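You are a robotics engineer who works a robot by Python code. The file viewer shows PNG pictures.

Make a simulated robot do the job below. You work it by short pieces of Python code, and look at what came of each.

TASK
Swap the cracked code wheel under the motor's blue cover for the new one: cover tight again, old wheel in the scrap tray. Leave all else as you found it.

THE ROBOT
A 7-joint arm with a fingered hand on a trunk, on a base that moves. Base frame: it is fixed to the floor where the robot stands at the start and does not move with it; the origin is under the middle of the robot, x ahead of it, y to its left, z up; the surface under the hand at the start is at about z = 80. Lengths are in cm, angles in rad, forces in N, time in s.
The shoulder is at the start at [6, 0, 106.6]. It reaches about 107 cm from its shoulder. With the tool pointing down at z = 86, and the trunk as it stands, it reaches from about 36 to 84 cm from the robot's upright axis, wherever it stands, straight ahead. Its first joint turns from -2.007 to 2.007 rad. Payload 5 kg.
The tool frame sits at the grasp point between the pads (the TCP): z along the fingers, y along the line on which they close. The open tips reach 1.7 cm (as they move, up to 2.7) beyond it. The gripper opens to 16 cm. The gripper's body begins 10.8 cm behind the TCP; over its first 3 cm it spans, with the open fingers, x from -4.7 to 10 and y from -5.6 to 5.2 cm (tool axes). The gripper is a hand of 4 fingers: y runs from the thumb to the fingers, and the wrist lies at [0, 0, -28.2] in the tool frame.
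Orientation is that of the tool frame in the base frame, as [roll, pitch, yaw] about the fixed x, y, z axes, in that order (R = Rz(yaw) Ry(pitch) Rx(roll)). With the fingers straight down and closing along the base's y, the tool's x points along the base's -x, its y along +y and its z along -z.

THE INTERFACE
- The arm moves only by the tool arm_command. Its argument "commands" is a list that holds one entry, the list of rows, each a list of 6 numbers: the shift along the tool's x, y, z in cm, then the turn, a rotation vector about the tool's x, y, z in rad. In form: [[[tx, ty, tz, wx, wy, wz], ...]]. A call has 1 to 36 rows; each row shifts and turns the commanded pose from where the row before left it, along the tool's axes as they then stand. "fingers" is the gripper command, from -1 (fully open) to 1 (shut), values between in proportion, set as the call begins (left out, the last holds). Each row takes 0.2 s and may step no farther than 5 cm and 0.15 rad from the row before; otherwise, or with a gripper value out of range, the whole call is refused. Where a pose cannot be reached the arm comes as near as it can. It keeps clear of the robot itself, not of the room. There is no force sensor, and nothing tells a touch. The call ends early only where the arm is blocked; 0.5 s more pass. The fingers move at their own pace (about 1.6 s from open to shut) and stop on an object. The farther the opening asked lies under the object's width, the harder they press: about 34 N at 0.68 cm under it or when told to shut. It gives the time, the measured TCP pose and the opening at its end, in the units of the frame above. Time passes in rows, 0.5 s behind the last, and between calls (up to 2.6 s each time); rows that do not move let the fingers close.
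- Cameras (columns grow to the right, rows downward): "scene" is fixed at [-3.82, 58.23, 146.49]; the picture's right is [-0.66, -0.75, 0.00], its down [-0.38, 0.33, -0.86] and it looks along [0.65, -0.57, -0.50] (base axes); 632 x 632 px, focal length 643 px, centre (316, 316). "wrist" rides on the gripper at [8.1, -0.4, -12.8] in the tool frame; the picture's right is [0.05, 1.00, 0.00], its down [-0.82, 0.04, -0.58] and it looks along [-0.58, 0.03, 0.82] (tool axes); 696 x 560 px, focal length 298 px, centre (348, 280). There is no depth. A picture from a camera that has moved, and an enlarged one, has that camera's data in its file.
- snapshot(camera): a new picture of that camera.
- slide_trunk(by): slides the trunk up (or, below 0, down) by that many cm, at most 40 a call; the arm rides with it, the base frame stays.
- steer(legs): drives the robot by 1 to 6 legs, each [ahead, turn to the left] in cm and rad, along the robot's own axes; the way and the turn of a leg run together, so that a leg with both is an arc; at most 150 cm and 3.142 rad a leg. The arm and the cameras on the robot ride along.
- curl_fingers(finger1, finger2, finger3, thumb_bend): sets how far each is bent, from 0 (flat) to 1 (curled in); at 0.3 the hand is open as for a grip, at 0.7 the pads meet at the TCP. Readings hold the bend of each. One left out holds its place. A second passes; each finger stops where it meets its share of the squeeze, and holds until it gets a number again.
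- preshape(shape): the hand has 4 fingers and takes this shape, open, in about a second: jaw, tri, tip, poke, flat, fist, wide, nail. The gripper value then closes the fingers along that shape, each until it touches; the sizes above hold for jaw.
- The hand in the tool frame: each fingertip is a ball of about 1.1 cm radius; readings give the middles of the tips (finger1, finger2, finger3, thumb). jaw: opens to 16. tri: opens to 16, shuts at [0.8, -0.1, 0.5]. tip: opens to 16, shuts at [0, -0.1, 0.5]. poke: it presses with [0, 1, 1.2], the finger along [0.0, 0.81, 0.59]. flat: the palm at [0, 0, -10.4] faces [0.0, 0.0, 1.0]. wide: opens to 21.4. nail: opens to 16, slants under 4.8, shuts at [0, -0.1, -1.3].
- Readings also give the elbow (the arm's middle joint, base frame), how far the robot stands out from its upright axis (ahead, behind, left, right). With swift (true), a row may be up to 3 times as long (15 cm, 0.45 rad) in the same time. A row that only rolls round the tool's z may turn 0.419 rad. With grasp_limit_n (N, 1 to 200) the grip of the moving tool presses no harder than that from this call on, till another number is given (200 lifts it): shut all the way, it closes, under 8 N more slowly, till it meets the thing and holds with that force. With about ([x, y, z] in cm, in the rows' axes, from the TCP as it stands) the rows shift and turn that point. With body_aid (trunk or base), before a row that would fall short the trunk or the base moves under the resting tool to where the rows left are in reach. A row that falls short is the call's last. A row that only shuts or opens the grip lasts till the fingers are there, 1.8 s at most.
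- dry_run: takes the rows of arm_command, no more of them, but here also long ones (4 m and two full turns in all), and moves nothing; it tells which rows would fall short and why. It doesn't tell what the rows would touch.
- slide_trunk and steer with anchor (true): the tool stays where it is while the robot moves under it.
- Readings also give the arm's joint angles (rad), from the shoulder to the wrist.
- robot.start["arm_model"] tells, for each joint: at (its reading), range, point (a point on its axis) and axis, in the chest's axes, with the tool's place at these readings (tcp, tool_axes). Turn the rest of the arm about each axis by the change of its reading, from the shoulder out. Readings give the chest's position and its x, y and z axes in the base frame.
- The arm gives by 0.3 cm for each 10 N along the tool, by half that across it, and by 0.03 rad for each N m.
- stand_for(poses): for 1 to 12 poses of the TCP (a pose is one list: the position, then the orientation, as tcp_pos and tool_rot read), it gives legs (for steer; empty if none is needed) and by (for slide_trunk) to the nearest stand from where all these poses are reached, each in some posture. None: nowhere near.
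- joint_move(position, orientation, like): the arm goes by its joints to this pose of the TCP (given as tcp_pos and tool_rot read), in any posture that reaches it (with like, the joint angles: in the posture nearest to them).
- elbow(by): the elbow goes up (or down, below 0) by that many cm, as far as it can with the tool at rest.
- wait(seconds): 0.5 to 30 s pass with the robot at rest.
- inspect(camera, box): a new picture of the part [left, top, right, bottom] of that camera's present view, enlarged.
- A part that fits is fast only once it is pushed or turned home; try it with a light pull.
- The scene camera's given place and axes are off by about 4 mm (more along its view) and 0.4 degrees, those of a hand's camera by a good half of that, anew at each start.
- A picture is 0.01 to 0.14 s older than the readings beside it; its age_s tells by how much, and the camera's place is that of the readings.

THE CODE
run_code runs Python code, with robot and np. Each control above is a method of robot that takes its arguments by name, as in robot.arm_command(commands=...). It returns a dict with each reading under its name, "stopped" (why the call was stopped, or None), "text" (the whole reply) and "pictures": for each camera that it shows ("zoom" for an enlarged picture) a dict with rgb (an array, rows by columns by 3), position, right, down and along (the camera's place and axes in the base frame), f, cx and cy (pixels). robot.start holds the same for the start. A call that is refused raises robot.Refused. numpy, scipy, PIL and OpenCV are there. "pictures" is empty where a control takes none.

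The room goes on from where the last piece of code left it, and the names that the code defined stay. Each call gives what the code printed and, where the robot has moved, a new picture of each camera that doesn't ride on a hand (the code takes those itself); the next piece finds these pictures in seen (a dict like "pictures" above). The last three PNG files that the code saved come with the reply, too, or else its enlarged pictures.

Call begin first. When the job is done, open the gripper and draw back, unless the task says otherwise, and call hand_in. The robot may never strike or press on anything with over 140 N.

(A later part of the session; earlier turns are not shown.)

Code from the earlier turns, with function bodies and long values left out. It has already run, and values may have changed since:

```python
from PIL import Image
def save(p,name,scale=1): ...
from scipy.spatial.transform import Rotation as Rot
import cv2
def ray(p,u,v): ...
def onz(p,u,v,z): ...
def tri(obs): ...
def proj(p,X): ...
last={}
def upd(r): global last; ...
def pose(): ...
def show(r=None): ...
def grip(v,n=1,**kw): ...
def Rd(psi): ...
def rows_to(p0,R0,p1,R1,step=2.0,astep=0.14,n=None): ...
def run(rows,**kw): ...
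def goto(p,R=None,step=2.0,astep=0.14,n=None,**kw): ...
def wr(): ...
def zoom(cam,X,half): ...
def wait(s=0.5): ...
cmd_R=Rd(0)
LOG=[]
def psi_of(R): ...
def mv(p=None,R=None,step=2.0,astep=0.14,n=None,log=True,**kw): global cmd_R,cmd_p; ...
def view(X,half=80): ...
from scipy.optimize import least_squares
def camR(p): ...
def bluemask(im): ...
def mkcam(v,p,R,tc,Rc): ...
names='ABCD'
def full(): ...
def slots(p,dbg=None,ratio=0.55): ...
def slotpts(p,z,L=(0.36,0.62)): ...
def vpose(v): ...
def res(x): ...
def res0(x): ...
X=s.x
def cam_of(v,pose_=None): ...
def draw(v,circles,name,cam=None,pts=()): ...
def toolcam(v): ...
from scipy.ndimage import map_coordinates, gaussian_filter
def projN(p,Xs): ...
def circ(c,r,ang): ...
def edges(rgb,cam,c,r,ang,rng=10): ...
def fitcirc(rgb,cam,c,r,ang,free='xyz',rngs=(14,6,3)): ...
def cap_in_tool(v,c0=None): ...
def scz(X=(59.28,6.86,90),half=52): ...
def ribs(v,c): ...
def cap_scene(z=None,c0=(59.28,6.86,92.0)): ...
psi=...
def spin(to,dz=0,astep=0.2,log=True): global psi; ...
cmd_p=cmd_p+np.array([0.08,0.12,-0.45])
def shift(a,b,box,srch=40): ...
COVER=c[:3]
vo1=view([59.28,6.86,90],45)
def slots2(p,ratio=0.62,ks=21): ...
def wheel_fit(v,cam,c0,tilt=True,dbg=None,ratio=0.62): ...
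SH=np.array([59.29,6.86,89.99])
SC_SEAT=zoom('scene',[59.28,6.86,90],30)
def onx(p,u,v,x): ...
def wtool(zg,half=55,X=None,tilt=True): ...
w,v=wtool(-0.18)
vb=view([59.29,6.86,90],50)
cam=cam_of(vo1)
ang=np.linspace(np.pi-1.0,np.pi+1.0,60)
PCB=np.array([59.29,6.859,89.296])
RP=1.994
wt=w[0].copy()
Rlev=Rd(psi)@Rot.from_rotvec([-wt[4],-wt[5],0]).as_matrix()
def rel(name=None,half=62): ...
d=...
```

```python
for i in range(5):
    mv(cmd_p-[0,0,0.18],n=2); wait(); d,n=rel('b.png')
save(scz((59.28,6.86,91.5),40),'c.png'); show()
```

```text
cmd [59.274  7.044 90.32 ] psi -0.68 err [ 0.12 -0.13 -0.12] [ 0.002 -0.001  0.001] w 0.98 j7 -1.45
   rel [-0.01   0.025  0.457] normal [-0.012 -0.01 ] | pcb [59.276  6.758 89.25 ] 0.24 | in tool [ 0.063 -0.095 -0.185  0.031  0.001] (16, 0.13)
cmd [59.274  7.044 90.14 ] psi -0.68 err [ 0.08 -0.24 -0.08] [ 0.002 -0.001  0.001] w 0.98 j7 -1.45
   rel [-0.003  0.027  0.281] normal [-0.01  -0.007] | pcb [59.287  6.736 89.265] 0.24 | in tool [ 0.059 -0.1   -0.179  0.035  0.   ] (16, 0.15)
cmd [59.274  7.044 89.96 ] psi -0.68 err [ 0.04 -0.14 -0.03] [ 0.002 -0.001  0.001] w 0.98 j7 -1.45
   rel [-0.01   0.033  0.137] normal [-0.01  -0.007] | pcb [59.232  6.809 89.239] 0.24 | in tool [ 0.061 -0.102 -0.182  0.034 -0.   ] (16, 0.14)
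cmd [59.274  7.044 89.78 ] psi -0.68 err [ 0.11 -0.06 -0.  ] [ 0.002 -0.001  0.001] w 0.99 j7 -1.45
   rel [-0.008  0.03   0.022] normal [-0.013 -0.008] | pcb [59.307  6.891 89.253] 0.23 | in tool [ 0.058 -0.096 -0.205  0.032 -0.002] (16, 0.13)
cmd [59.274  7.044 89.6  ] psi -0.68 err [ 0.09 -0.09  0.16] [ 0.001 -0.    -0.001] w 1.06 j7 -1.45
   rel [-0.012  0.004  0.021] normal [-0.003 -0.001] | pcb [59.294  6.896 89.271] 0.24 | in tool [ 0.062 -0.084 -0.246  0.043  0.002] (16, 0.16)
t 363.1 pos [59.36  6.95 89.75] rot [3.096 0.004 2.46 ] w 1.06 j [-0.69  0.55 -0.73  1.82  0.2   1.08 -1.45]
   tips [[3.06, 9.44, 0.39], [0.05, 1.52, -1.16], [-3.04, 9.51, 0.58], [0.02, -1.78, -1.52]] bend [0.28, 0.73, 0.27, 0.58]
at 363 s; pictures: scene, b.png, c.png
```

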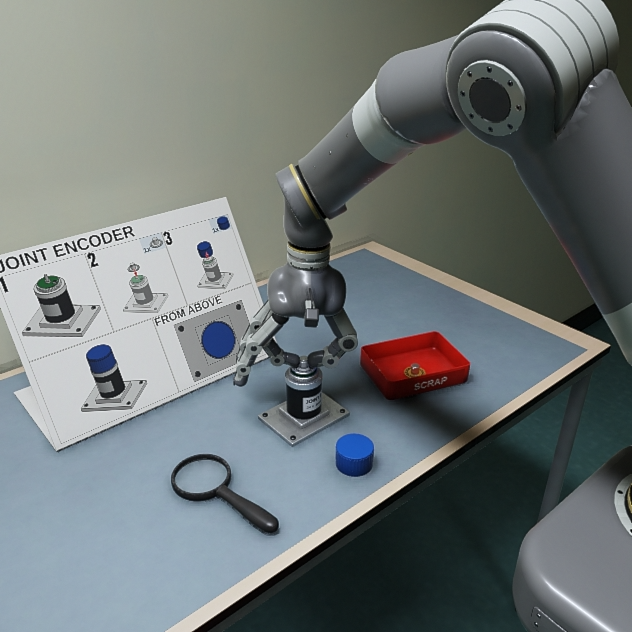

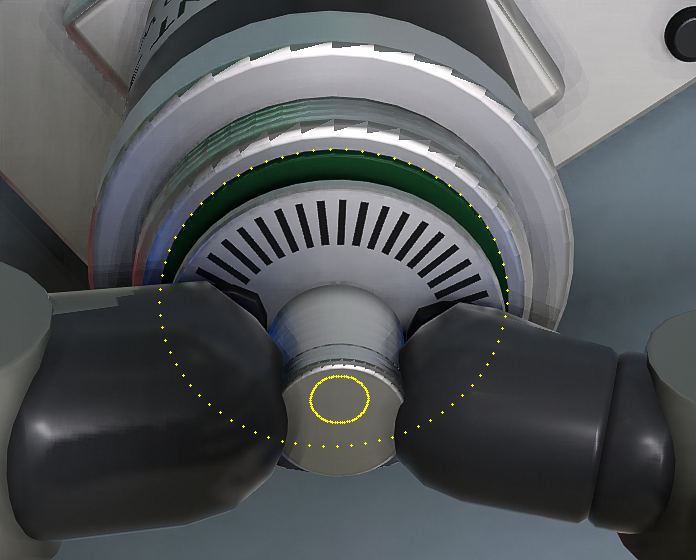

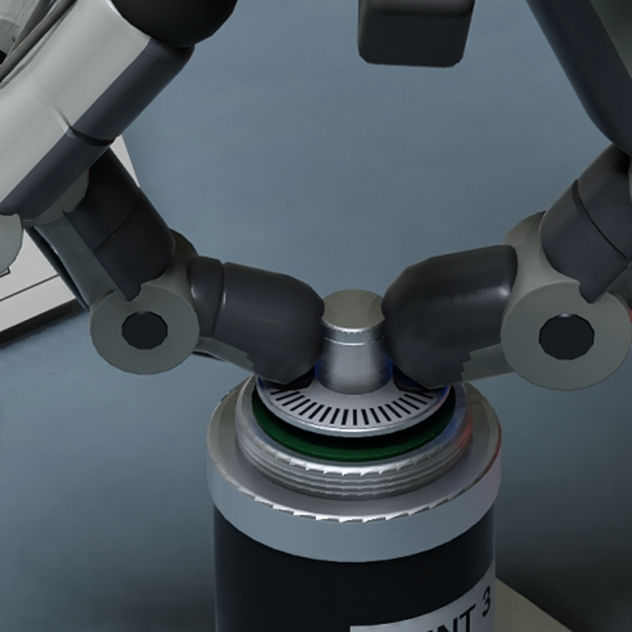

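```python
z0=scz((59.28,6.86,91.5),40)
for zz in [89.45,89.3,89.6,89.8,89.9,89.97]:
    mv([cmd_p[0],cmd_p[1],zz],n=2); wait(); d,n=rel('b.png'); z=scz((59.28,6.86,91.5),40)
    print('   wheel px',shift(z0,z,(300,400,410,436)),'hand px',shift(z0,z,(362,2,470,60)))
save(z,'c.png'); show()
```

```text
cmd [59.274  7.044 89.45 ] psi -0.68 err [ 0.09 -0.1   0.29] [-0.    -0.002 -0.001] w 1.07 j7 -1.45
   rel [-0.018  0.006  0.034] normal [-0. -0.] | pcb [59.313  6.826 89.268] 0.25 | in tool [ 0.065 -0.078 -0.267  0.045  0.004] (16, 0.15)
   wheel px [0.   0.01 1.  ] hand px [0.21 1.44 0.99]
cmd [59.274  7.044 89.3  ] psi -0.68 err [ 0.14 -0.2   0.35] [-0.    -0.002 -0.001] w 1.08 j7 -1.45
   rel [-0.018  0.006  0.039] normal [-0.003 -0.   ] | pcb [59.341  6.777 89.227] 0.24 | in tool [ 0.063 -0.077 -0.285  0.044  0.002] (16, 0.16)
   wheel px [0.01 0.01 1.  ] hand px [-0.05  2.7   0.99]
cmd [59.274  7.044 89.6  ] psi -0.68 err [ 0.15 -0.19  0.07] [-0.001  0.001 -0.001] w 1.05 j7 -1.45
   rel [-0.017  0.006  0.037] normal [-0.003  0.001] | pcb [59.337  6.778 89.23 ] 0.25 | in tool [ 0.065 -0.095 -0.26   0.045  0.   ] (16, 0.13)
   wheel px [0.01 0.   1.  ] hand px [-0.28 -0.1   0.99]
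cmd [59.274  7.044 89.8  ] psi -0.68 err [ 0.04 -0.01 -0.08] [ 0.002 -0.001 -0.   ] w 1.05 j7 -1.45
   rel [-0.01   0.005  0.028] normal [-0.005  0.005] | pcb [59.236  6.879 89.242] 0.23 | in tool [ 0.058 -0.116 -0.208  0.046 -0.004] (16, 0.16)
   wheel px [ 0.01 -0.01  1.  ] hand px [-1.24 -2.    0.99]
cmd [59.274  7.044 89.9  ] psi -0.68 err [ 0.04 -0.01 -0.17] [ 0.002 -0.001 -0.   ] w 1.05 j7 -1.45
   rel [-0.014  0.005  0.027] normal [-0.     0.004] | pcb [59.24   6.887 89.25 ] 0.24 | in tool [ 0.065 -0.125 -0.205  0.049  0.001] (16, 0.15)
   wheel px [ 0.01 -0.01  1.  ] hand px [-1.55 -2.    0.98]
cmd [59.274  7.044 89.97 ] psi -0.68 err [ 0.05 -0.   -0.21] [ 0.002 -0.001 -0.   ] w 1.0 j7 -1.45
   rel [-0.019  0.01   0.043] normal [0.    0.002] | pcb [59.24   6.878 89.229] 0.23 | in tool [ 0.065 -0.136 -0.166  0.048  0.002] (16, 0.13)
   wheel px [ 0.02 -0.02  1.  ] hand px [-2.34 -2.    0.91]
t 369.3 pos [59.32  7.04 89.77] rot [3.095 0.004 2.461] w 1.0 j [-0.68  0.54 -0.73  1.82  0.2   1.08 -1.44]
   tips [[3.06, 9.44, 0.39], [0.0, 1.48, -1.28], [-3.04, 9.51, 0.58], [0.02, -1.86, -1.37]] bend [0.28, 0.73, 0.27, 0.58]
at 369 s; pictures: scene, b.png, c.png
```

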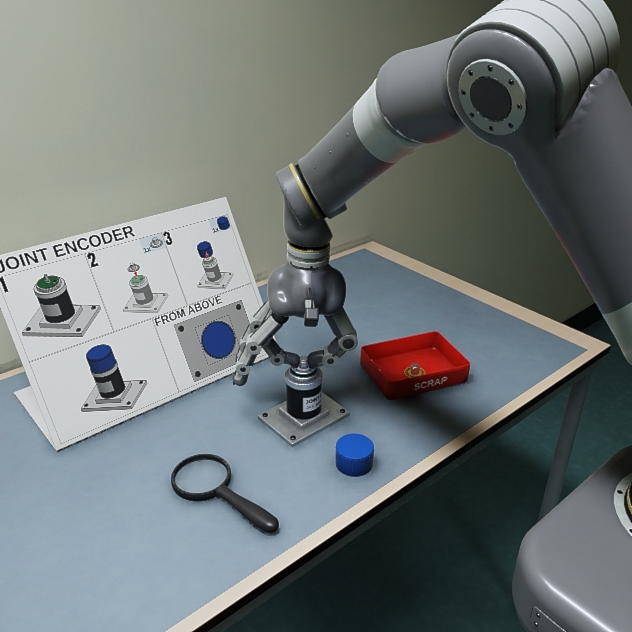

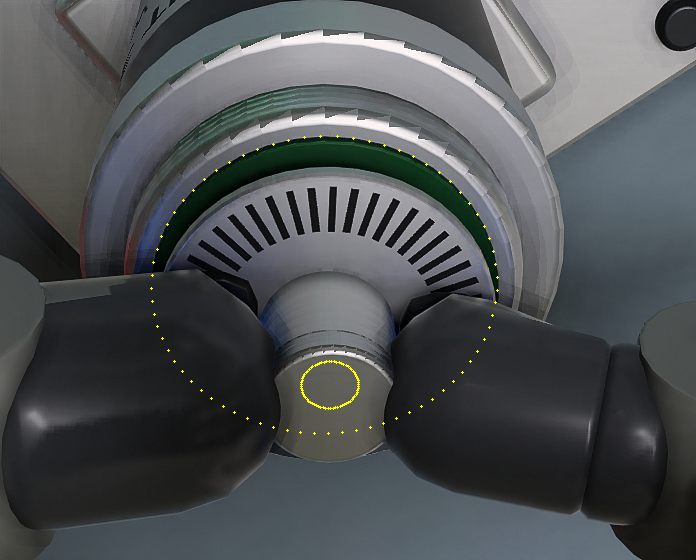

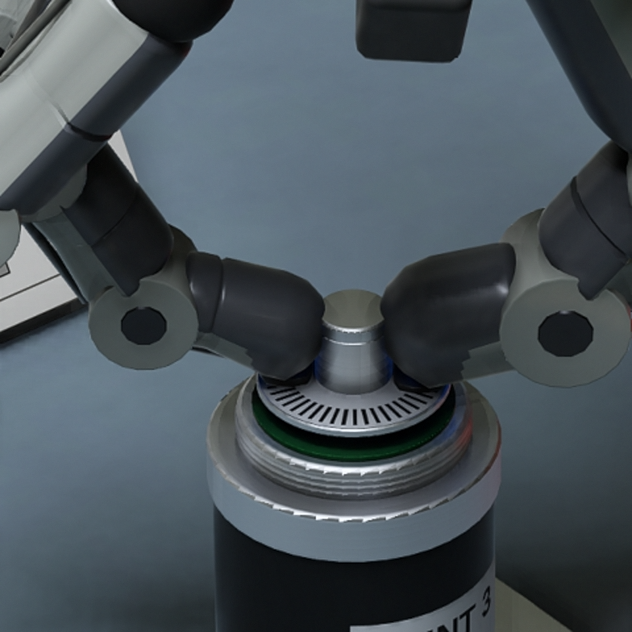

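```python
mv([cmd_p[0],cmd_p[1],89.6],n=2); mv([cmd_p[0],cmd_p[1],89.8],n=2)
grip(0.65); wait(); show()
mv(cmd_p+[0,0,2],step=0.5); mv([59.3,6.87,98],Rd(psi),step=1); wait()
zn=zoom('scene',[59.28,6.86,90],30)
Image.fromarray(np.hstack([SC_SEAT['rgb'][150:560,130:600],zn['rgb'][150:560,130:600]])).save('a.png')
print('hub shift px',shift(SC_SEAT,zn,(320,190,412,240),20))
vn=view(SH,45); print(wheel_fit(vn,cam_of(vn),SH)); save(vn,'b.png')
cam=cam_of(vn); az=np.arctan2(*(cam['position']-PCB)[[1,0]]); print(fitcirc(vn['rgb'],cam,PCB,RP,np.linspace(az-1.0,az+1.0,60),rngs=(8,4,3)))
```

```text
cmd [59.274  7.044 89.6  ] psi -0.68 err [ 0.05 -0.01  0.11] [ 0.002 -0.001 -0.   ] w 1.04 j7 -1.44
cmd [59.274  7.044 89.8  ] psi -0.68 err [ 0.05 -0.01 -0.08] [ 0.002 -0.001 -0.   ] w 1.03 j7 -1.44
t 372.5 pos [59.33  6.97 89.7 ] rot [3.094 0.004 2.459] w 3.04 j [-0.68  0.55 -0.72  1.82  0.2   1.07 -1.44]
   tips [[3.01, 12.45, -1.51], [0.0, 2.47, -1.22], [-3.07, 12.31, -1.35], [-0.02, -2.73, -1.44]] bend [0.02, 0.68, 0.02, 0.53]
cmd [59.274  7.044 91.8  ] psi -0.68 err [ 0.21 -0.06 -0.91] [ 0.007 -0.004  0.002] w 2.7 j7 -1.44
cmd [59.3   6.87 98.  ] psi -0.68 err [ 0.19 -0.02 -0.15] [ 0.007 -0.    -0.003] w 2.81 j7 -1.42
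hub shift px [0.97 1.62 0.85]
(array([59.388,  6.879, 89.951,  0.023, -0.   , -0.   ]), 39, 0.19)
(array([59.393,  6.884, 89.31 ,  1.994]), 0.22)
at 376 s; pictures: scene, a.png, b.png
```

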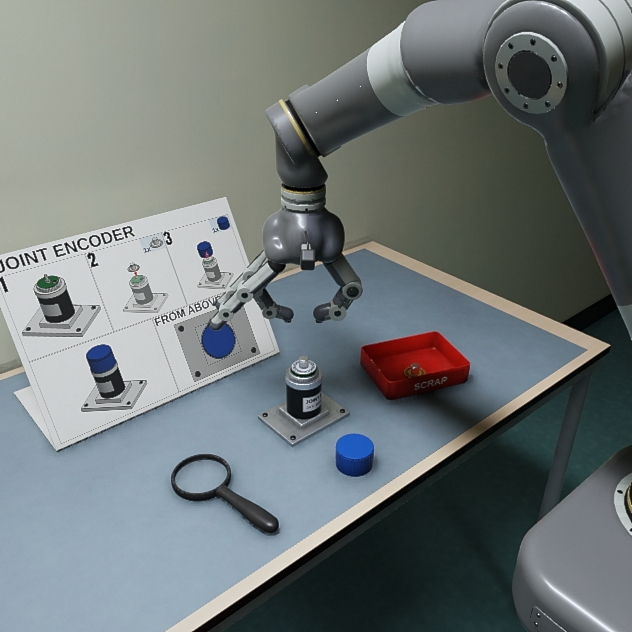

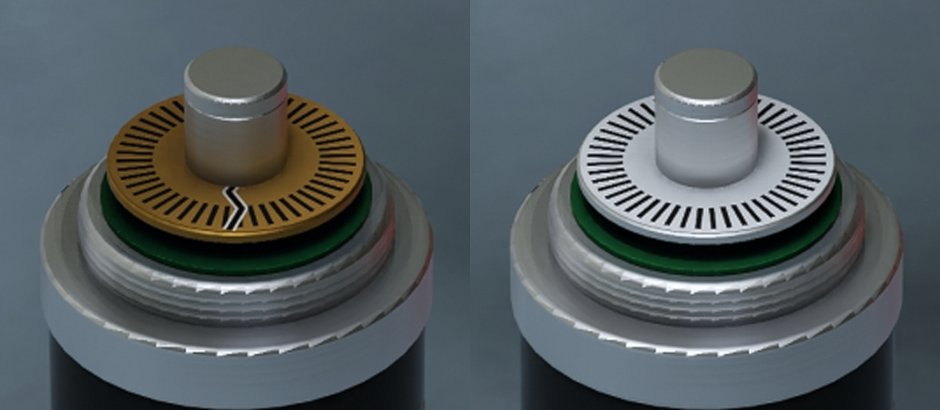

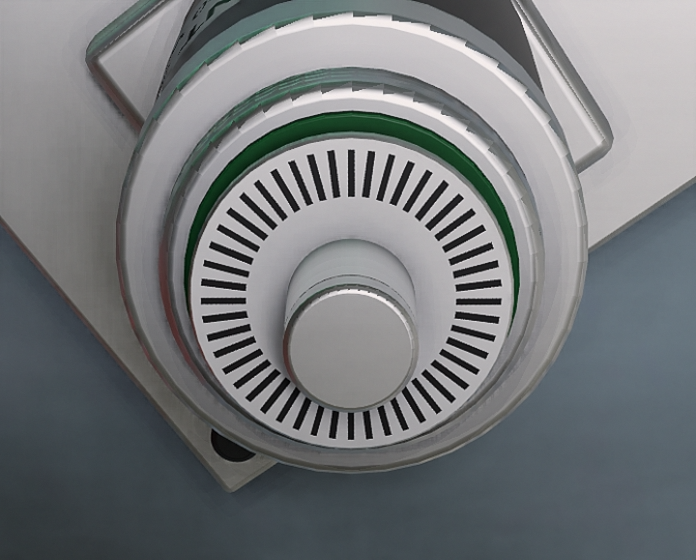

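```python
z1=scz((59.28,6.86,91.5),40)
print(shift(z0,z1,(300,400,410,436),10), shift(z0,z1,(330,292,378,335),10))
Image.fromarray(np.hstack([z0['rgb'][270:480,240:470],z1['rgb'][270:480,240:470]])).resize((1150,525),Image.LANCZOS).save('a.png')
for l in LOG[-4:]: print(l[0],l[2],Rot.from_matrix(l[3]@l[1].T).as_rotvec())
print(last['text'])
```

```text
[3.72 0.98 0.87] [-0.57  1.09  0.88]
[59.274  7.044 89.6  ] [59.32  7.03 89.71] [ 0.002 -0.001 -0.   ]
[59.274  7.044 89.8  ] [59.32  7.03 89.72] [ 0.002 -0.001 -0.   ]
[59.274  7.044 91.8  ] [59.48  6.98 90.89] [ 0.007 -0.004  0.002]
[59.3   6.87 98.  ] [59.49  6.85 97.85] [ 0.007 -0.    -0.003]
t: 376.2
tcp_pos: [59.48, 6.85, 97.89]
tool_rot: [3.136, -0.004, 2.459]
gripper_width: 2.81
shape: nail
bend: [0.02, 0.68, 0.02, 0.53]
fingertips: [[3.01, 12.45, -1.51], [0.0, 2.47, -1.22], [-3.07, 12.31, -1.35], [0.01, -2.58, -1.33]]
joint angles: [-0.733, 0.466, -0.789, 1.709, 0.0, 1.319, -1.424]
elbow: [22.57, 11.04, 139.99]
trunk travel left (down, up): [-67.5, 31.5]
robot x, y, heading: [0.01, 0.31, -0.0]
stands out: [71.2, 30.2, 34.5, 34.5]
chest position: [0.04, 0.05, 106.68]
chest axes: [[1.0, 0.0, -0.0001], [0.0, 1.0, -0.0001], [0.0001, 0.0001, 1.0]]
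at 376 s; pictures: a.png
```

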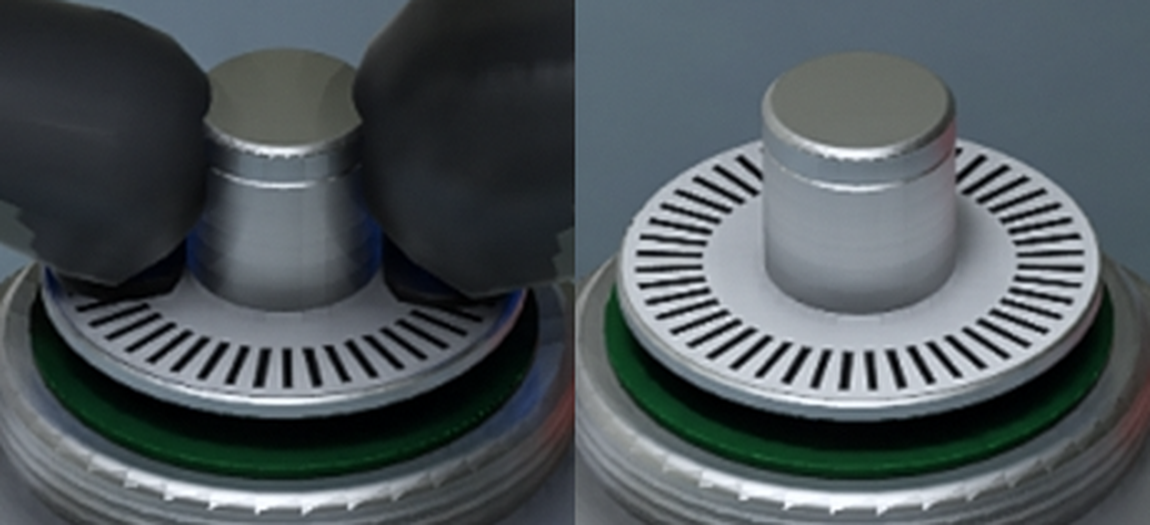

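```python
grip(0.75); wait(); show()
mv([59.2,6.85,92.5],step=1); wait(); w,v=wtool(2.5); print(w)
tgt=np.array([0.02,-0.11])
for zt in [1.6,0.7,0.25,-0.08]:
    d=np.r_[(w[0][:2]-tgt)*0.7,0]; mv(cmd_p+cmd_R@d-[0,0,w[0][2]-zt],step=0.3); wait(); w,v=wtool(zt); print(w)
save(v,'a.png'); save(scz((59.28,6.86,91.5),40),'b.png'); show()
```

```text
t 378.0 pos [59.48  6.85 97.89] rot [ 3.136 -0.004  2.459] w 1.97 j [-0.73  0.47 -0.79  1.71 -0.    1.32 -1.42]
   tips [[3.01, 12.45, -1.51], [0.06, 2.04, -1.25], [-3.03, 12.39, -1.55], [0.04, -2.17, -1.41]] bend [0.01, 0.71, 0.02, 0.56]
cmd [59.2   6.85 92.5 ] psi -0.68 err [ 0.01 -0.17 -0.13] [ 0.007  0.001 -0.005] w 1.97 j7 -1.44
(array([ 0.084,  0.05 ,  2.471, -0.052,  0.005, -0.007]), 38, 0.19)
cmd [59.236  6.965 91.629] psi -0.68 err [ 0.11 -0.08 -0.07] [ 0.007 -0.002 -0.003] w 1.97 j7 -1.44
(array([ 0.065, -0.079,  1.633, -0.052,  0.005, -0.007]), 34, 0.27)
cmd [59.225  7.003 90.695] psi -0.68 err [ 0.09 -0.14 -0.11] [ 0.005  0.    -0.003] w 1.97 j7 -1.44
(array([ 0.058, -0.093,  0.645, -0.052,  0.005, -0.008]), 22, 0.17)
cmd [59.211  7.028 90.301] psi -0.68 err [ 0.15 -0.16 -0.08] [ 0.006  0.    -0.003] w 1.97 j7 -1.43
(array([ 0.015, -0.106,  0.312, -0.051,  0.006, -0.007]), 20, 0.17)
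cmd [59.216  7.028 89.909] psi -0.68 err [ 0.02 -0.12  0.03] [ 0.006  0.    -0.004] w 1.97 j7 -1.43
(array([ 0.036, -0.15 , -0.113, -0.048,  0.011, -0.001]), 19, 0.21)
t 385.7 pos [59.23  6.91 89.94] rot [ 3.136 -0.004  2.458] w 1.97 j [-0.7   0.57 -0.74  1.79  0.16  1.13 -1.43]
   tips [[3.01, 12.45, -1.51], [0.06, 2.04, -1.25], [-3.03, 12.39, -1.55], [0.04, -2.17, -1.41]] bend [0.01, 0.71, 0.02, 0.56]
at 386 s; pictures: scene, a.png, b.png
```

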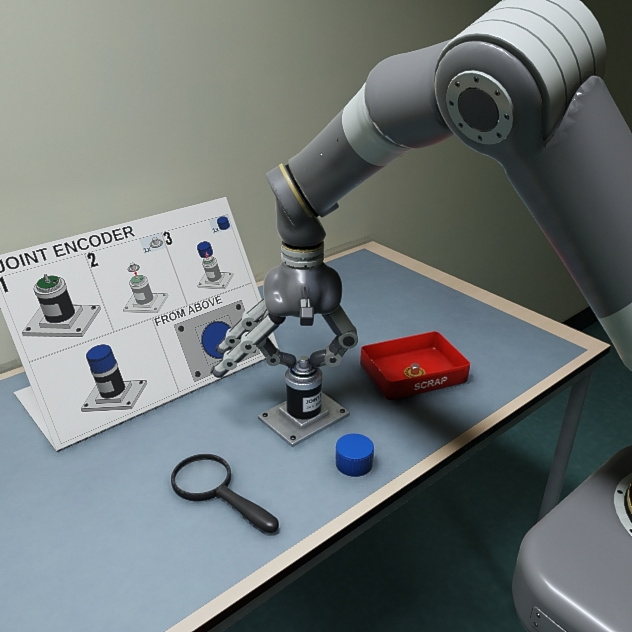

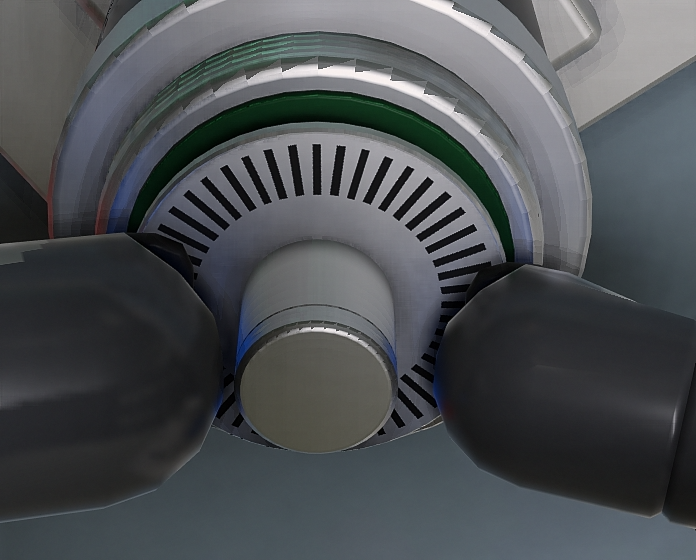

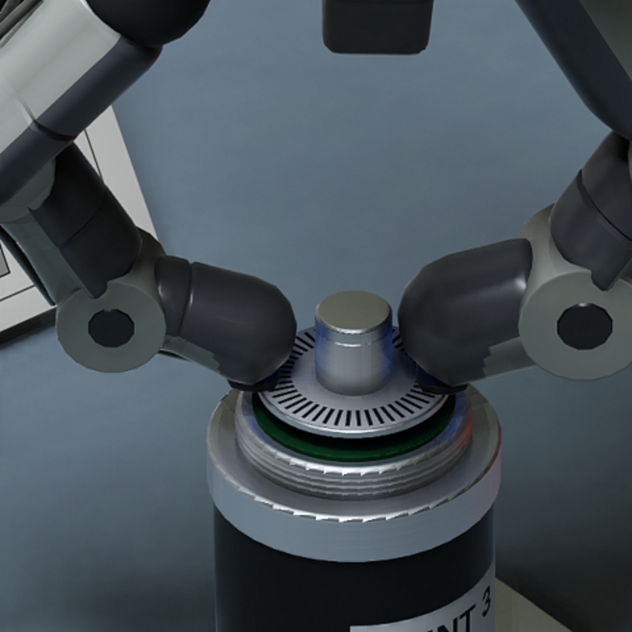

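```python
def chk(tag=''):
    z=scz((59.28,6.86,91.5),40); w,v=wtool(-0.15)
    print('  ',tag,'vs latched: rim',shift(z0,z,(310,427,400,445),6),'slots',shift(z0,z,(300,400,410,430),4),'hub',shift(z0,z,(335,285,372,335),6),'| tool',w[0]); return z
chk('before')
grip(0.94,grasp_limit_n=15); wait(); chk('gripped'); zN=cmd_p[2]
for dz in [-0.15,-0.3,-0.5,-0.2,0,0.1,0.16]:
    mv([cmd_p[0],cmd_p[1],zN+dz],n=2); wait(); z=chk(dz)
save(z,'a.png'); show()
```

```text
before vs latched: rim [-0.16  1.04  1.  ] slots [4.   1.11 0.91] hub [-0.99  0.95  0.96] | tool [ 0.034 -0.151 -0.111 -0.047  0.012 -0.001]
   gripped vs latched: rim [-3.8  -3.64  0.98] slots [ 1.39 -3.19  0.88] hub [-3.68 -3.66  0.93] | tool [ 0.022 -0.109 -0.205 -0.032  0.022  0.005]
cmd [59.216  7.028 89.759] psi -0.68 err [ 0.15 -0.1  -0.03] [ 0.005 -0.001 -0.005] w 1.02 j7 -1.43
   -0.15 vs latched: rim [-2.87 -0.07  1.  ] slots [1.34 0.21 0.9 ] hub [-2.38 -0.05  0.96] | tool [ 0.018 -0.101 -0.209 -0.032  0.018  0.01 ]
cmd [59.216  7.028 89.609] psi -0.68 err [ 0.13 -0.11  0.09] [ 0.006 -0.001 -0.004] w 1.05 j7 -1.43
   -0.3 vs latched: rim [-0.73 -0.04  1.  ] slots [ 1.65 -0.01  0.94] hub [-0.95 -0.13  0.96] | tool [ 0.019 -0.093 -0.26  -0.033  0.006 -0.002]
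cmd [59.216  7.028 89.409] psi -0.68 err [ 0.13 -0.11  0.28] [ 0.007 -0.004 -0.004] w 1.07 j7 -1.43
   -0.5 vs latched: rim [-0.73 -0.04  1.  ] slots [ 1.64 -0.01  0.94] hub [-1.09 -0.13  0.96] | tool [ 0.017 -0.095 -0.272 -0.033  0.007 -0.003]
cmd [59.216  7.028 89.709] psi -0.68 err [ 0.13 -0.11  0.  ] [ 0.006 -0.001 -0.004] w 1.06 j7 -1.43
   -0.2 vs latched: rim [-0.73 -0.04  1.  ] slots [ 1.65 -0.01  0.94] hub [-0.82 -0.14  0.96] | tool [ 0.016 -0.093 -0.258 -0.034  0.005 -0.004]
cmd [59.216  7.028 89.909] psi -0.68 err [ 0.11 -0.11 -0.14] [ 0.005 -0.001 -0.003] w 1.01 j7 -1.43
   0 vs latched: rim [-0.69 -0.04  1.  ] slots [ 1.64 -0.01  0.94] hub [-0.76 -0.14  0.96] | tool [ 0.011 -0.086 -0.199 -0.032  0.006 -0.004]
cmd [59.216  7.028 90.009] psi -0.68 err [ 0.02 -0.15 -0.16] [ 0.005 -0.001 -0.003] w 0.97 j7 -1.43
   0.1 vs latched: rim [-0.71 -0.05  1.  ] slots [ 1.65 -0.02  0.94] hub [-0.65 -0.16  0.96] | tool [ 0.01  -0.088 -0.13  -0.03   0.009 -0.002]
cmd [59.216  7.028 90.069] psi -0.68 err [ 0.02 -0.15 -0.23] [ 0.005 -0.001 -0.004] w 0.97 j7 -1.43
   0.16 vs latched: rim [-0.71 -0.05  1.  ] slots [ 1.65 -0.02  0.95] hub [-0.69 -0.15  0.96] | tool [ 0.012 -0.088 -0.131 -0.031  0.008 -0.001]
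t 394.9 pos [59.24  6.88 89.84] rot [ 3.137 -0.002  2.458] w 0.97 j [-0.7   0.57 -0.74  1.79  0.16  1.13 -1.43]
   tips [[2.99, 9.9, 0.24], [-0.04, 1.42, -1.21], [-3.06, 9.84, 0.36], [-0.03, -1.78, -1.5]] bend [0.23, 0.73, 0.23, 0.58]
at 395 s; pictures: scene, a.png
```

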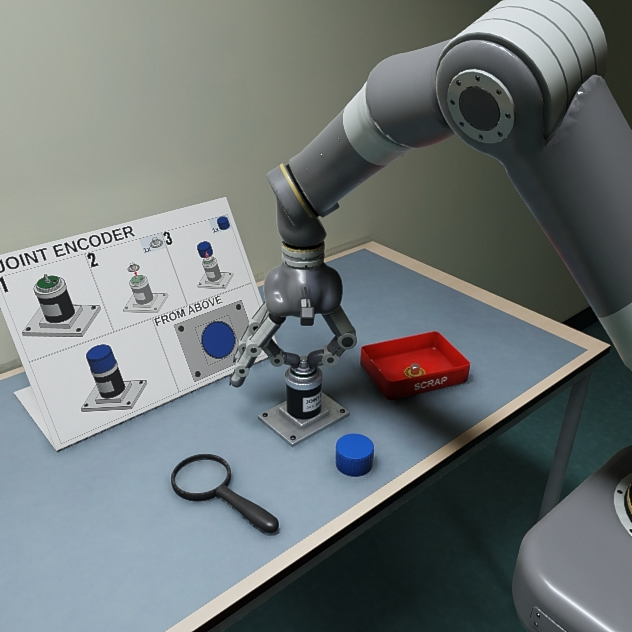

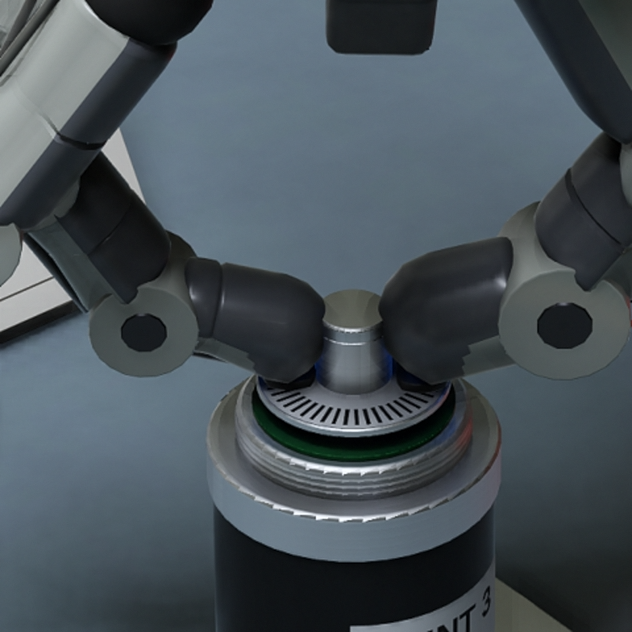

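```python
mv([cmd_p[0],cmd_p[1],89.65],n=2); mv([cmd_p[0],cmd_p[1],89.9],n=2); wait(); z0=scz((59.28,6.86,91.5),40)
grip(0.76); wait(); show(); z=chk('opened'); save(z,'a.png')
for dz in [0.15,0.2,0.4,0.8]:
    mv(cmd_p+[0,0,dz],step=0.3); wait(); z=scz((59.28,6.86,91.5),40); print('   ',shift(z0,z,(310,427,400,445),6),shift(z0,z,(300,400,410,430),4))
mv([59.25,6.9,98],step=1); wait()
z=scz((59.28,6.86,91.5),40); print('final',shift(z0,z,(310,427,400,445),6),shift(z0,z,(300,400,410,430),4)); ZLATCH=z
zn=zoom('scene',[59.28,6.86,90],30); print('hub vs old',shift(SC_SEAT,zn,(320,190,412,240),20)); save(zn,'b.png')
```

```text
cmd [59.216  7.028 89.65 ] psi -0.68 err [ 0.17 -0.09  0.09] [ 0.004 -0.003 -0.004] w 0.97 j7 -1.43
cmd [59.216  7.028 89.9  ] psi -0.68 err [ 0.17 -0.09 -0.14] [ 0.008 -0.001 -0.003] w 0.96 j7 -1.43
t 398.4 pos [59.4   6.96 89.76] rot [ 3.135 -0.004  2.459] w 1.84 j [-0.7   0.57 -0.74  1.79  0.16  1.13 -1.43]
   tips [[2.99, 9.9, 0.24], [0.01, 1.85, -1.23], [-3.06, 9.84, 0.36], [-0.02, -2.16, -1.43]] bend [0.23, 0.71, 0.23, 0.56]
   opened vs latched: rim [-0.01  0.01  1.  ] slots [0.02 0.04 1.  ] hub [-0.04  0.03  0.98] | tool [ 0.008 -0.109 -0.167 -0.03   0.008 -0.007]
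cmd [59.216  7.028 90.05 ] psi -0.68 err [ 0.08 -0.27 -0.01] [ 0.008 -0.001 -0.003] w 1.9 j7 -1.43
    [0.01 0.   1.  ] [0.03 0.04 1.  ]
cmd [59.216  7.028 90.25 ] psi -0.68 err [-0.03 -0.12 -0.05] [ 0.006 -0.003 -0.004] w 1.9 j7 -1.43
    [0.03 0.   1.  ] [0.03 0.04 1.  ]
cmd [59.216  7.028 90.65 ] psi -0.68 err [ 0.05 -0.14 -0.05] [ 0.005 -0.001 -0.005] w 1.9 j7 -1.43
    [ 0.03 -0.    1.  ] [0.03 0.04 1.  ]
cmd [59.216  7.028 91.45 ] psi -0.68 err [ 0.12 -0.09 -0.08] [ 0.005 -0.001 -0.003] w 1.9 j7 -1.42
    [ 0.09 -0.01  1.  ] [0.02 0.04 0.99]
cmd [59.25  6.9  98.  ] psi -0.68 err [ 0.13 -0.11 -0.18] [ 0.007 -0.002 -0.004] w 1.9 j7 -1.43
final [ 0.24 -0.03  0.99] [0.03 0.04 0.92]
hub vs old [0.34 0.07 0.87]
at 406 s; pictures: scene, a.png, b.png
```

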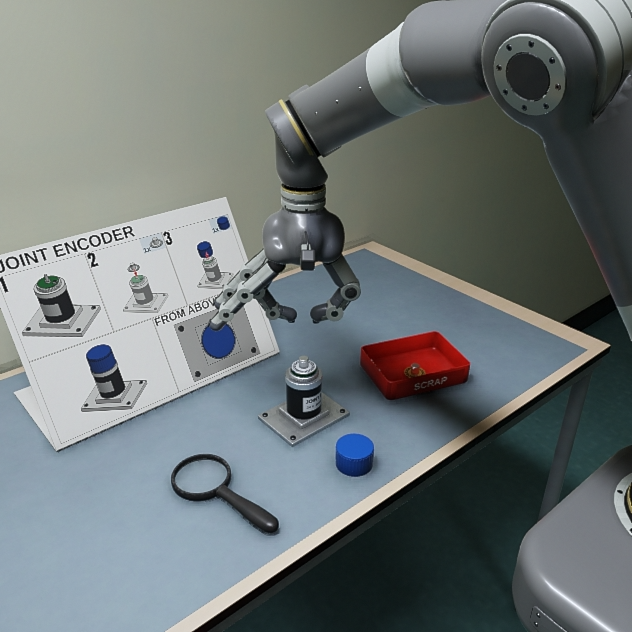

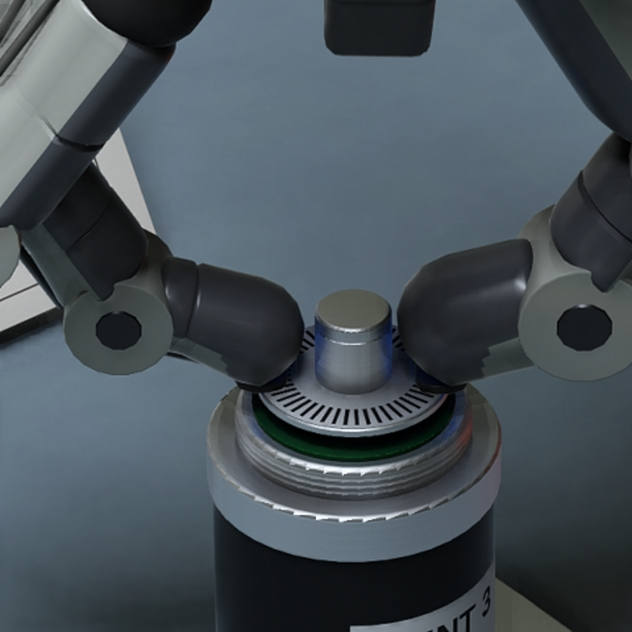

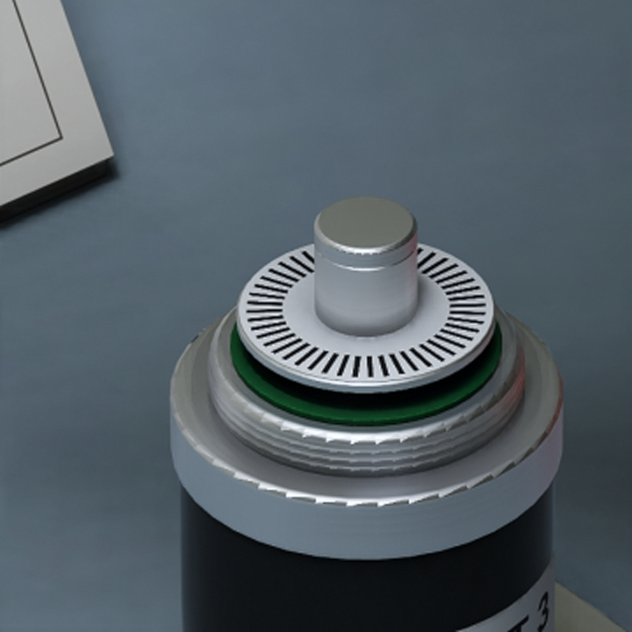

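```python
cmd_R=Rot.from_rotvec([0.006,-0.001,-0.004]).as_matrix()@cmd_R; cmd_p=cmd_p+np.array([0.1,-0.11,-0.1])
mv([59.3,6.85,99],Rd(psi)); upd(robot.preshape(shape='jaw')); grip(-0.1,grasp_limit_n=40)
mv([46.3,8.08,99],step=2); spin(0,astep=0.12); mv([46.3,8.08,87],step=1.5); wait()
v=view(COVER,80); c,q=cap_in_tool(v,cmd_R.T@(COVER-cmd_p)); print(c,q)
mv(cmd_p+cmd_R@np.array([c[0],c[1]+0.03,0])-[0,0,c[2]+0.5],step=0.8); wait()
v=view(COVER,80); c,q=cap_in_tool(v,[0,0,-0.5]); print(c,q)
mv(cmd_p+cmd_R@np.array([c[0],c[1]+0.03,0])*0.8-[0,0,c[2]+1.0],step=0.3); wait()
v=view(COVER,80); c,q=cap_in_tool(v,[0,0,-1]); print(c,q); save(wr(),'a.png'); show()
```

```text
cmd [59.3   6.85 99.  ] psi -0.68 err [-0.02 -0.02 -0.03] [-0.007 -0.002 -0.002] w 1.9 j7 -1.42
cmd [46.3   8.08 99.  ] psi -0.68 err [0.2  0.16 0.03] [-0.005 -0.005 -0.005] w 8.73 j7 -1.06
cmd [46.3   8.08 99.  ] psi -0.00 err [ 0.04 -0.03  0.07] [-0.003  0.002  0.001] w 8.73 j7 -1.76
cmd [46.3   8.08 87.  ] psi -0.00 err [ 0.12 -0.09 -0.04] [-0.001  0.004 -0.003] w 8.73 j7 -1.89
[0.11  0.067 3.614 2.738] 0.26
cmd [46.19   8.177 82.886] psi -0.00 err [ 0.02  0.08 -0.02] [-0.001  0.002 -0.003] w 8.73 j7 -1.95
[-0.031 -0.106 -0.467  2.738] 0.25
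cmd [46.214  8.116 82.353] psi -0.00 err [ 0.02 -0.12  0.07] [-0.001  0.002 -0.003] w 8.73 j7 -1.96
[-0.    -0.022 -0.983  2.738] 0.25
t 418.4 pos [46.23  7.98 82.43] rot [-3.141 -0.002  3.139] w 8.73 j [-0.8   0.43 -0.67  2.23  0.27  0.72 -1.96]
   tips [[2.96, 5.41, 0.57], [-0.05, 5.31, 0.63], [-2.96, 5.39, 0.64], [0.02, -5.68, 0.4]] bend [0.48, 0.48, 0.48, 0.49]
at 418 s; pictures: scene, a.png
```

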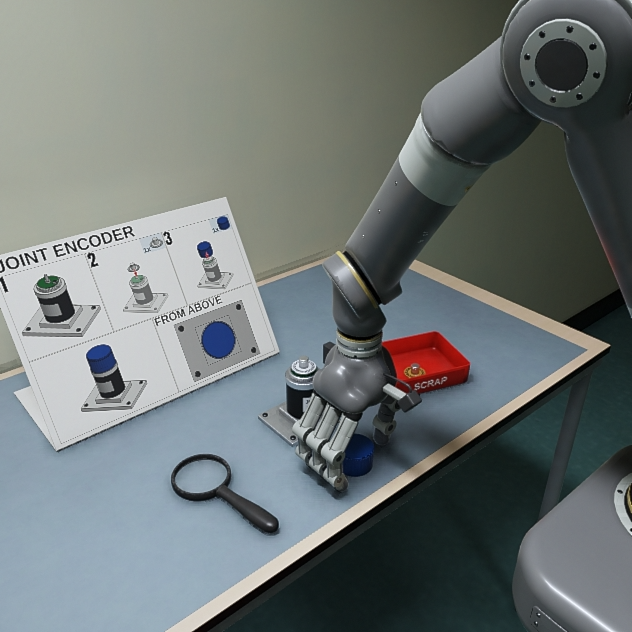

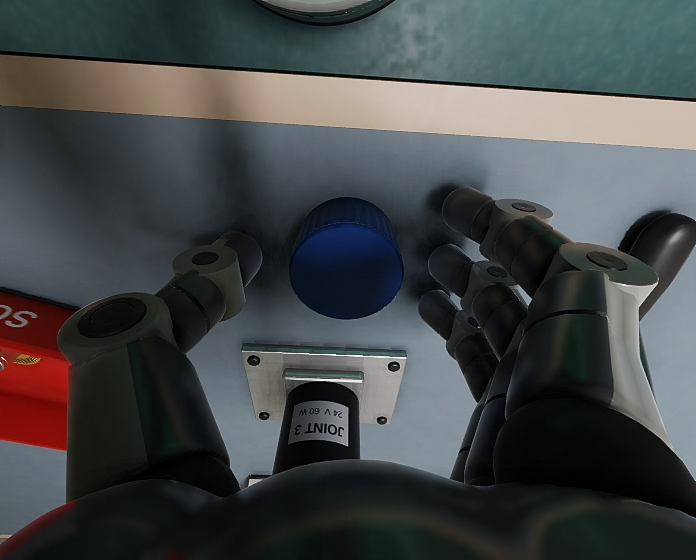

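```python
def cap_pose(v,c0=(0,0,-1.0),H=3.3,name=None,fitH=False):
    cam=toolcam(v); im=v['rgb']
    aT=np.linspace(np.pi-1.65,np.pi+1.65,90); aB=np.linspace(-0.95,0.3,40)
    x=np.array([*c0,0,0,H],float)
    def P(x,ang,h,r): return Rot.from_rotvec([x[3],x[4],0]).apply(circ([0,0,h],r,ang))+x[:3]
    imf=gaussian_filter(im.astype(float),(0.8,0.8,0))
    def ed(x,ang,h,r,rng):
        p=projN(cam,P(x,ang,h,r)); T=projN(cam,P(x,ang+0.01,h,r))-p; N=np.c_[T[:,1],-T[:,0]]; N/=np.linalg.norm(N,axis=1)[:,None]
        t=np.arange(-rng,rng+0.01,0.25); S=p[:,None,:]+N[:,None,:]*t[None,:,None]
        vals=np.stack([map_coordinates(imf[...,k],[S[...,1]-0.5,S[...,0]-0.5],order=1,mode='nearest') for k in range(3)],-1)
        g=np.linalg.norm(vals[:,4:]-vals[:,:-4],axis=-1); j=g.argmax(1); return p+N*t[j+2][:,None],N
    idx=[0,1,2,5] if fitH else [0,1,2,3,4]
    for rng in (12,6,3):
        E1,N1=ed(x,aT,0,2.738,rng); E2,N2=ed(x,aB,x[5],2.738,rng)
        def f(y):
            xx=x.copy(); xx[idx]=y
            return np.r_[np.sum((projN(cam,P(xx,aT,0,2.738))-E1)*N1,1),np.sum((projN(cam,P(xx,aB,xx[5],2.738))-E2)*N2,1)]
        s=least_squares(f,x[idx],loss='cauchy'); x[idx]=s.x
    if name:
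        o=im.copy()
        for a,h in ((aT,0),(aB,x[5])):
            for u,w in projN(cam,P(x,a,h,2.738)): cv2.circle(o,(int(u),int(w)),1,(255,255,0),-1)
        Image.fromarray(o).save(name)
    return x,round(float(np.median(abs(s.fun))),2)
v=view(cmd_p,80); xr,q=cap_pose(v,fitH=True,name='a.png'); print(xr,q); HC=xr[5]; print(cap_pose(v,H=HC))
grip(1,grasp_limit_n=30); wait(); show(); v=view(cmd_p,80); print(cap_pose(v,H=HC))
mv(cmd_p+[0,0,1.5],step=0.5); wait(); v=view(cmd_p,80); print(cap_pose(v,H=HC,name='b.png')); show()
```

```text
[ 0.004 -0.023 -0.988  0.     0.     3.396] 0.24
(array([ 0.03 , -0.02 , -0.992,  0.002, -0.01 ,  3.396]), 0.23)
t 421.0 pos [46.22  7.99 82.44] rot [-3.141 -0.002  3.139] w 4.08 j [-0.8   0.43 -0.67  2.23  0.27  0.72 -1.96]
   tips [[2.94, 1.82, 0.72], [-0.01, 3.63, 0.73], [-2.97, 1.94, 0.76], [0.0, -4.02, 0.42]] bend [0.65, 0.57, 0.65, 0.56]
(array([ 0.019, -0.19 , -0.986,  0.005, -0.013,  3.396]), 0.27)
cmd [46.214  8.116 83.853] psi -0.00 err [ 0.04 -0.02 -0.03] [-0.001  0.002 -0.002] w 3.78 j7 -1.94
(array([-0.043, -0.124, -1.029,  0.009, -0.002,  3.396]), 0.26)
t 422.5 pos [46.26  8.11 83.79] rot [-3.139 -0.004  3.14 ] w 3.78 j [-0.82  0.39 -0.69  2.23  0.22  0.75 -1.94]
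   tips [[3.09, 1.63, 0.65], [0.02, 3.41, 0.57], [-2.96, 1.77, 0.53], [0.05, -3.76, 0.31]] bend [0.67, 0.58, 0.66, 0.57]
at 422 s; pictures: scene, a.png, b.png
```

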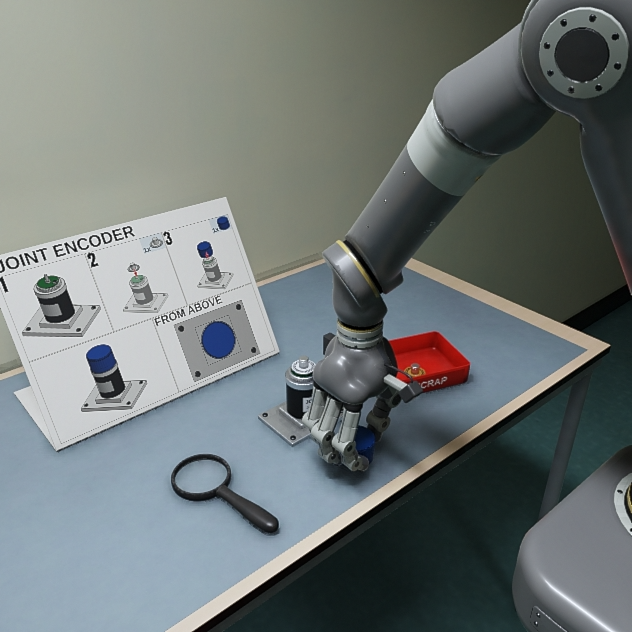

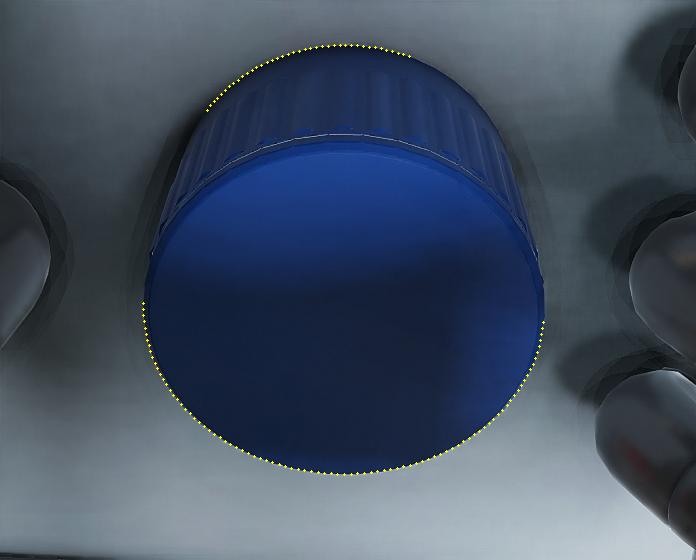

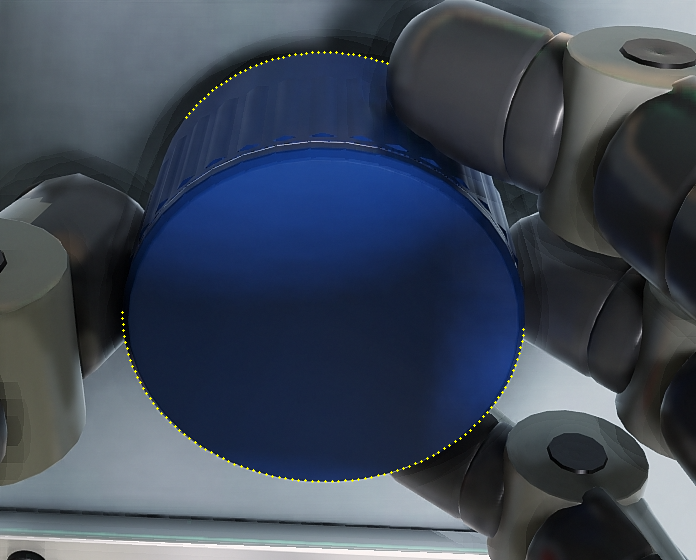

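```python
mv([46.3,8.1,98],step=1.5); spin(-0.68,astep=0.12); mv([59.35,6.93,98],step=1.5); wait()
v=view([59.29,6.86,90],75); save(v,'a.png')
cam=cam_of(v); az=np.arctan2(*(cam['position']-PCB)[[1,0]])
c,q=fitcirc(v['rgb'],cam,PCB,RP,np.linspace(az-0.9,az+0.5,60),free='xy',rngs=(8,4,3)); print(c,q)
for vv in (vo1,vb,vn):
    cam=cam_of(vv); az=np.arctan2(*(cam['position']-PCB)[[1,0]])
    c,q=fitcirc(vv['rgb'],cam,PCB,RP,np.linspace(az-1.0,az+1.0,60),free='xyz',rngs=(8,4,3))
    f,q2=fitcirc(vv['rgb'],cam,[c[0],c[1],88.6],2.83,np.r_[np.linspace(az-2.3,az-1.5,30),np.linspace(az+1.5,az+2.3,30)],free='zr',rngs=(10,4,3)); print(c,q,f,q2)
save(scz((59.28,6.86,92),52),'b.png')
```

```text
cmd [46.3  8.1 98. ] psi -0.00 err [ 0.08 -0.09 -0.08] [-0.001  0.002 -0.002] w 3.78 j7 -1.76
cmd [46.3  8.1 98. ] psi -0.68 err [ 0.09 -0.05 -0.13] [-0.002  0.003 -0.003] w 3.78 j7 -1.09
cmd [59.35  6.93 98.  ] psi -0.68 err [ 0.1  -0.08 -0.05] [-0.002 -0.005 -0.001] w 3.73 j7 -1.42
[59.304  6.828 89.296  1.994] 0.19
[59.292  6.86  89.291  1.994] 0.25 [59.292  6.86  88.521  2.895] 0.25
[59.22   6.805 89.203  1.994] 0.24 [59.22   6.805 88.437  2.892] 0.24
[59.393  6.884 89.31   1.994] 0.22 [59.393  6.884 88.532  2.785] 0.47
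at 429 s; pictures: scene, a.png, b.png
```

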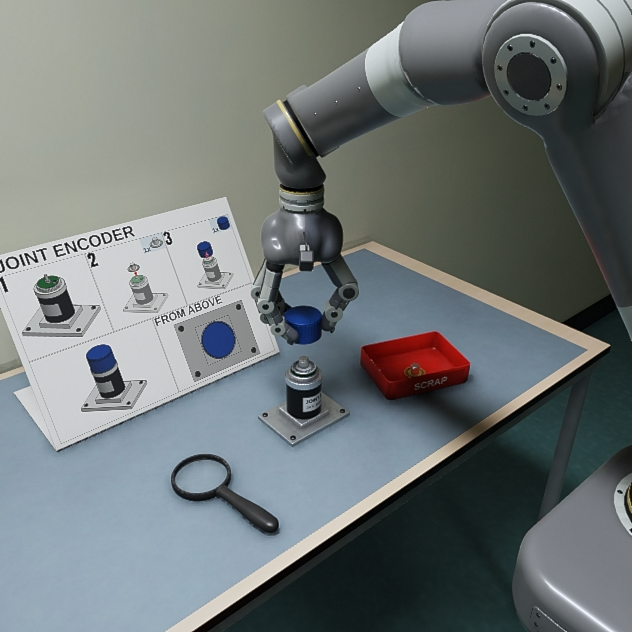

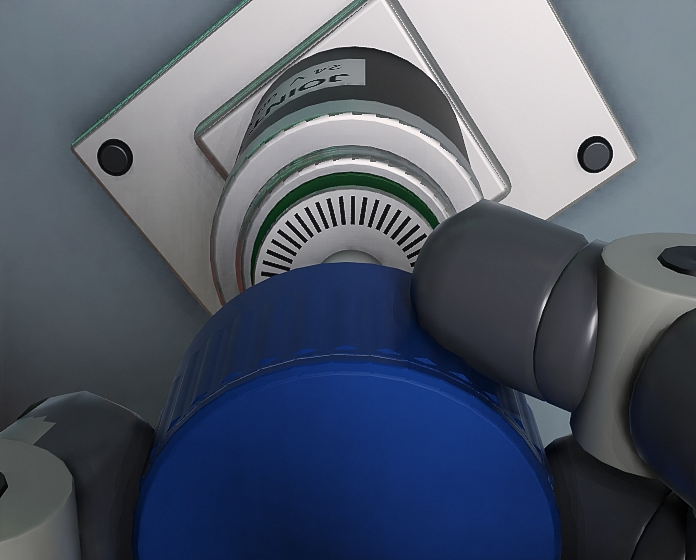

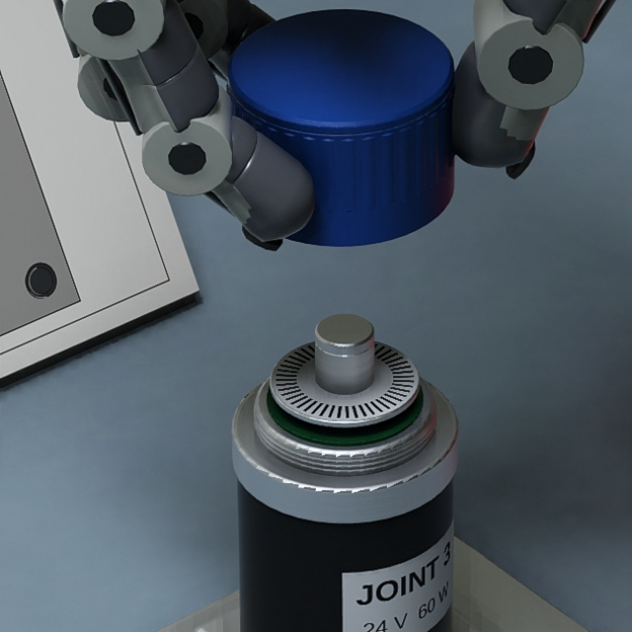

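```python
from PIL import ImageDraw
SCR={n:np.array([X[10+2*i],X[11+2*i],X[18]]) for i,n in enumerate(names)}
def relcap(usewheel=True):
    v=view(cmd_p,80); x,q=cap_pose(v,H=HC)
    p,R=vpose(v); R=Rot.from_matrix([R,cmd_R]).mean().as_matrix()
    Rc_=R@Rot.from_rotvec([x[3],x[4],0]).as_matrix(); top=p+R@x[:3]; bot=top+Rc_@[0,0,HC]
    out=''
    ax=None
    if usewheel:
        v2=view(SH,50); w=wheel_fit(v2,cam_of(v2,(p,R)),SH,tilt=False); ax=w[0][:3]; out+=f' wheel {ax} n={w[1]}'
    # screws
    v3=full(); cam=cam_of(v3,(p,R)); es=[]
    for n_,P in SCR.items():
        u,w_=proj(cam,P)
        if n_ in 'AC':
            z=view(P,20); cz=cam_of(z,(p,R)); c,qq=fitcirc(z['rgb'],cz,P-[0,0,0.2],0.52,np.linspace(0,2*np.pi,60),free='xyr',rngs=(25,10,5)); es.append(c[:2]-P[:2]); out+=f' {n_}{c[:2]-P[:2]} r{c[3]:.2f} {qq}'
    ax2=SH[:2]+np.mean(es,0)
    print('  cap',x[:5],q,'bot',bot,out)
    if ax is not None: print('   off by wheel',bot-ax)
    print('   off by screws',bot[:2]-ax2,'tilt',(Rc_@[0,0,-1.])[:2])
    return (bot-ax if ax is not None else None),bot[:2]-ax2,bot
dw,ds,bot=relcap()
mv(cmd_p-[dw[0],dw[1],2.0],step=0.6); wait(); dw,ds,bot=relcap(); save(view([59.29,6.86,90],75),'a.png'); save(scz((59.28,6.86,92),52),'b.png')
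```

```text
cap [-0.024 -0.099 -1.04   0.011 -0.011] 0.25 bot [59.464  6.717 95.595]  wheel [59.28   6.838 89.997] n=18 A[-0.017 -0.065] r0.47 1.15 C[ 0.007 -0.027] r0.48 0.96
   off by wheel [ 0.183 -0.122  5.598]
   off by screws [ 0.179 -0.098] tilt [-0.004  0.016]
cmd [59.167  7.052 96.   ] psi -0.68 err [ 0.    0.1  -0.07] [-0.005 -0.005 -0.001] w 3.73 j7 -1.43
  cap [-0.017 -0.101 -1.042  0.011 -0.012] 0.26 bot [59.198  6.889 93.611]  wheel [59.02   6.893 90.528] n=2 A[-0.034 -0.065] r0.48 1.29 C[-0.002 -0.033] r0.48 0.79
   off by wheel [ 0.178 -0.004  3.083]
   off by screws [-0.074  0.078] tilt [-0.005  0.017]
at 431 s; pictures: scene, a.png, b.png
```

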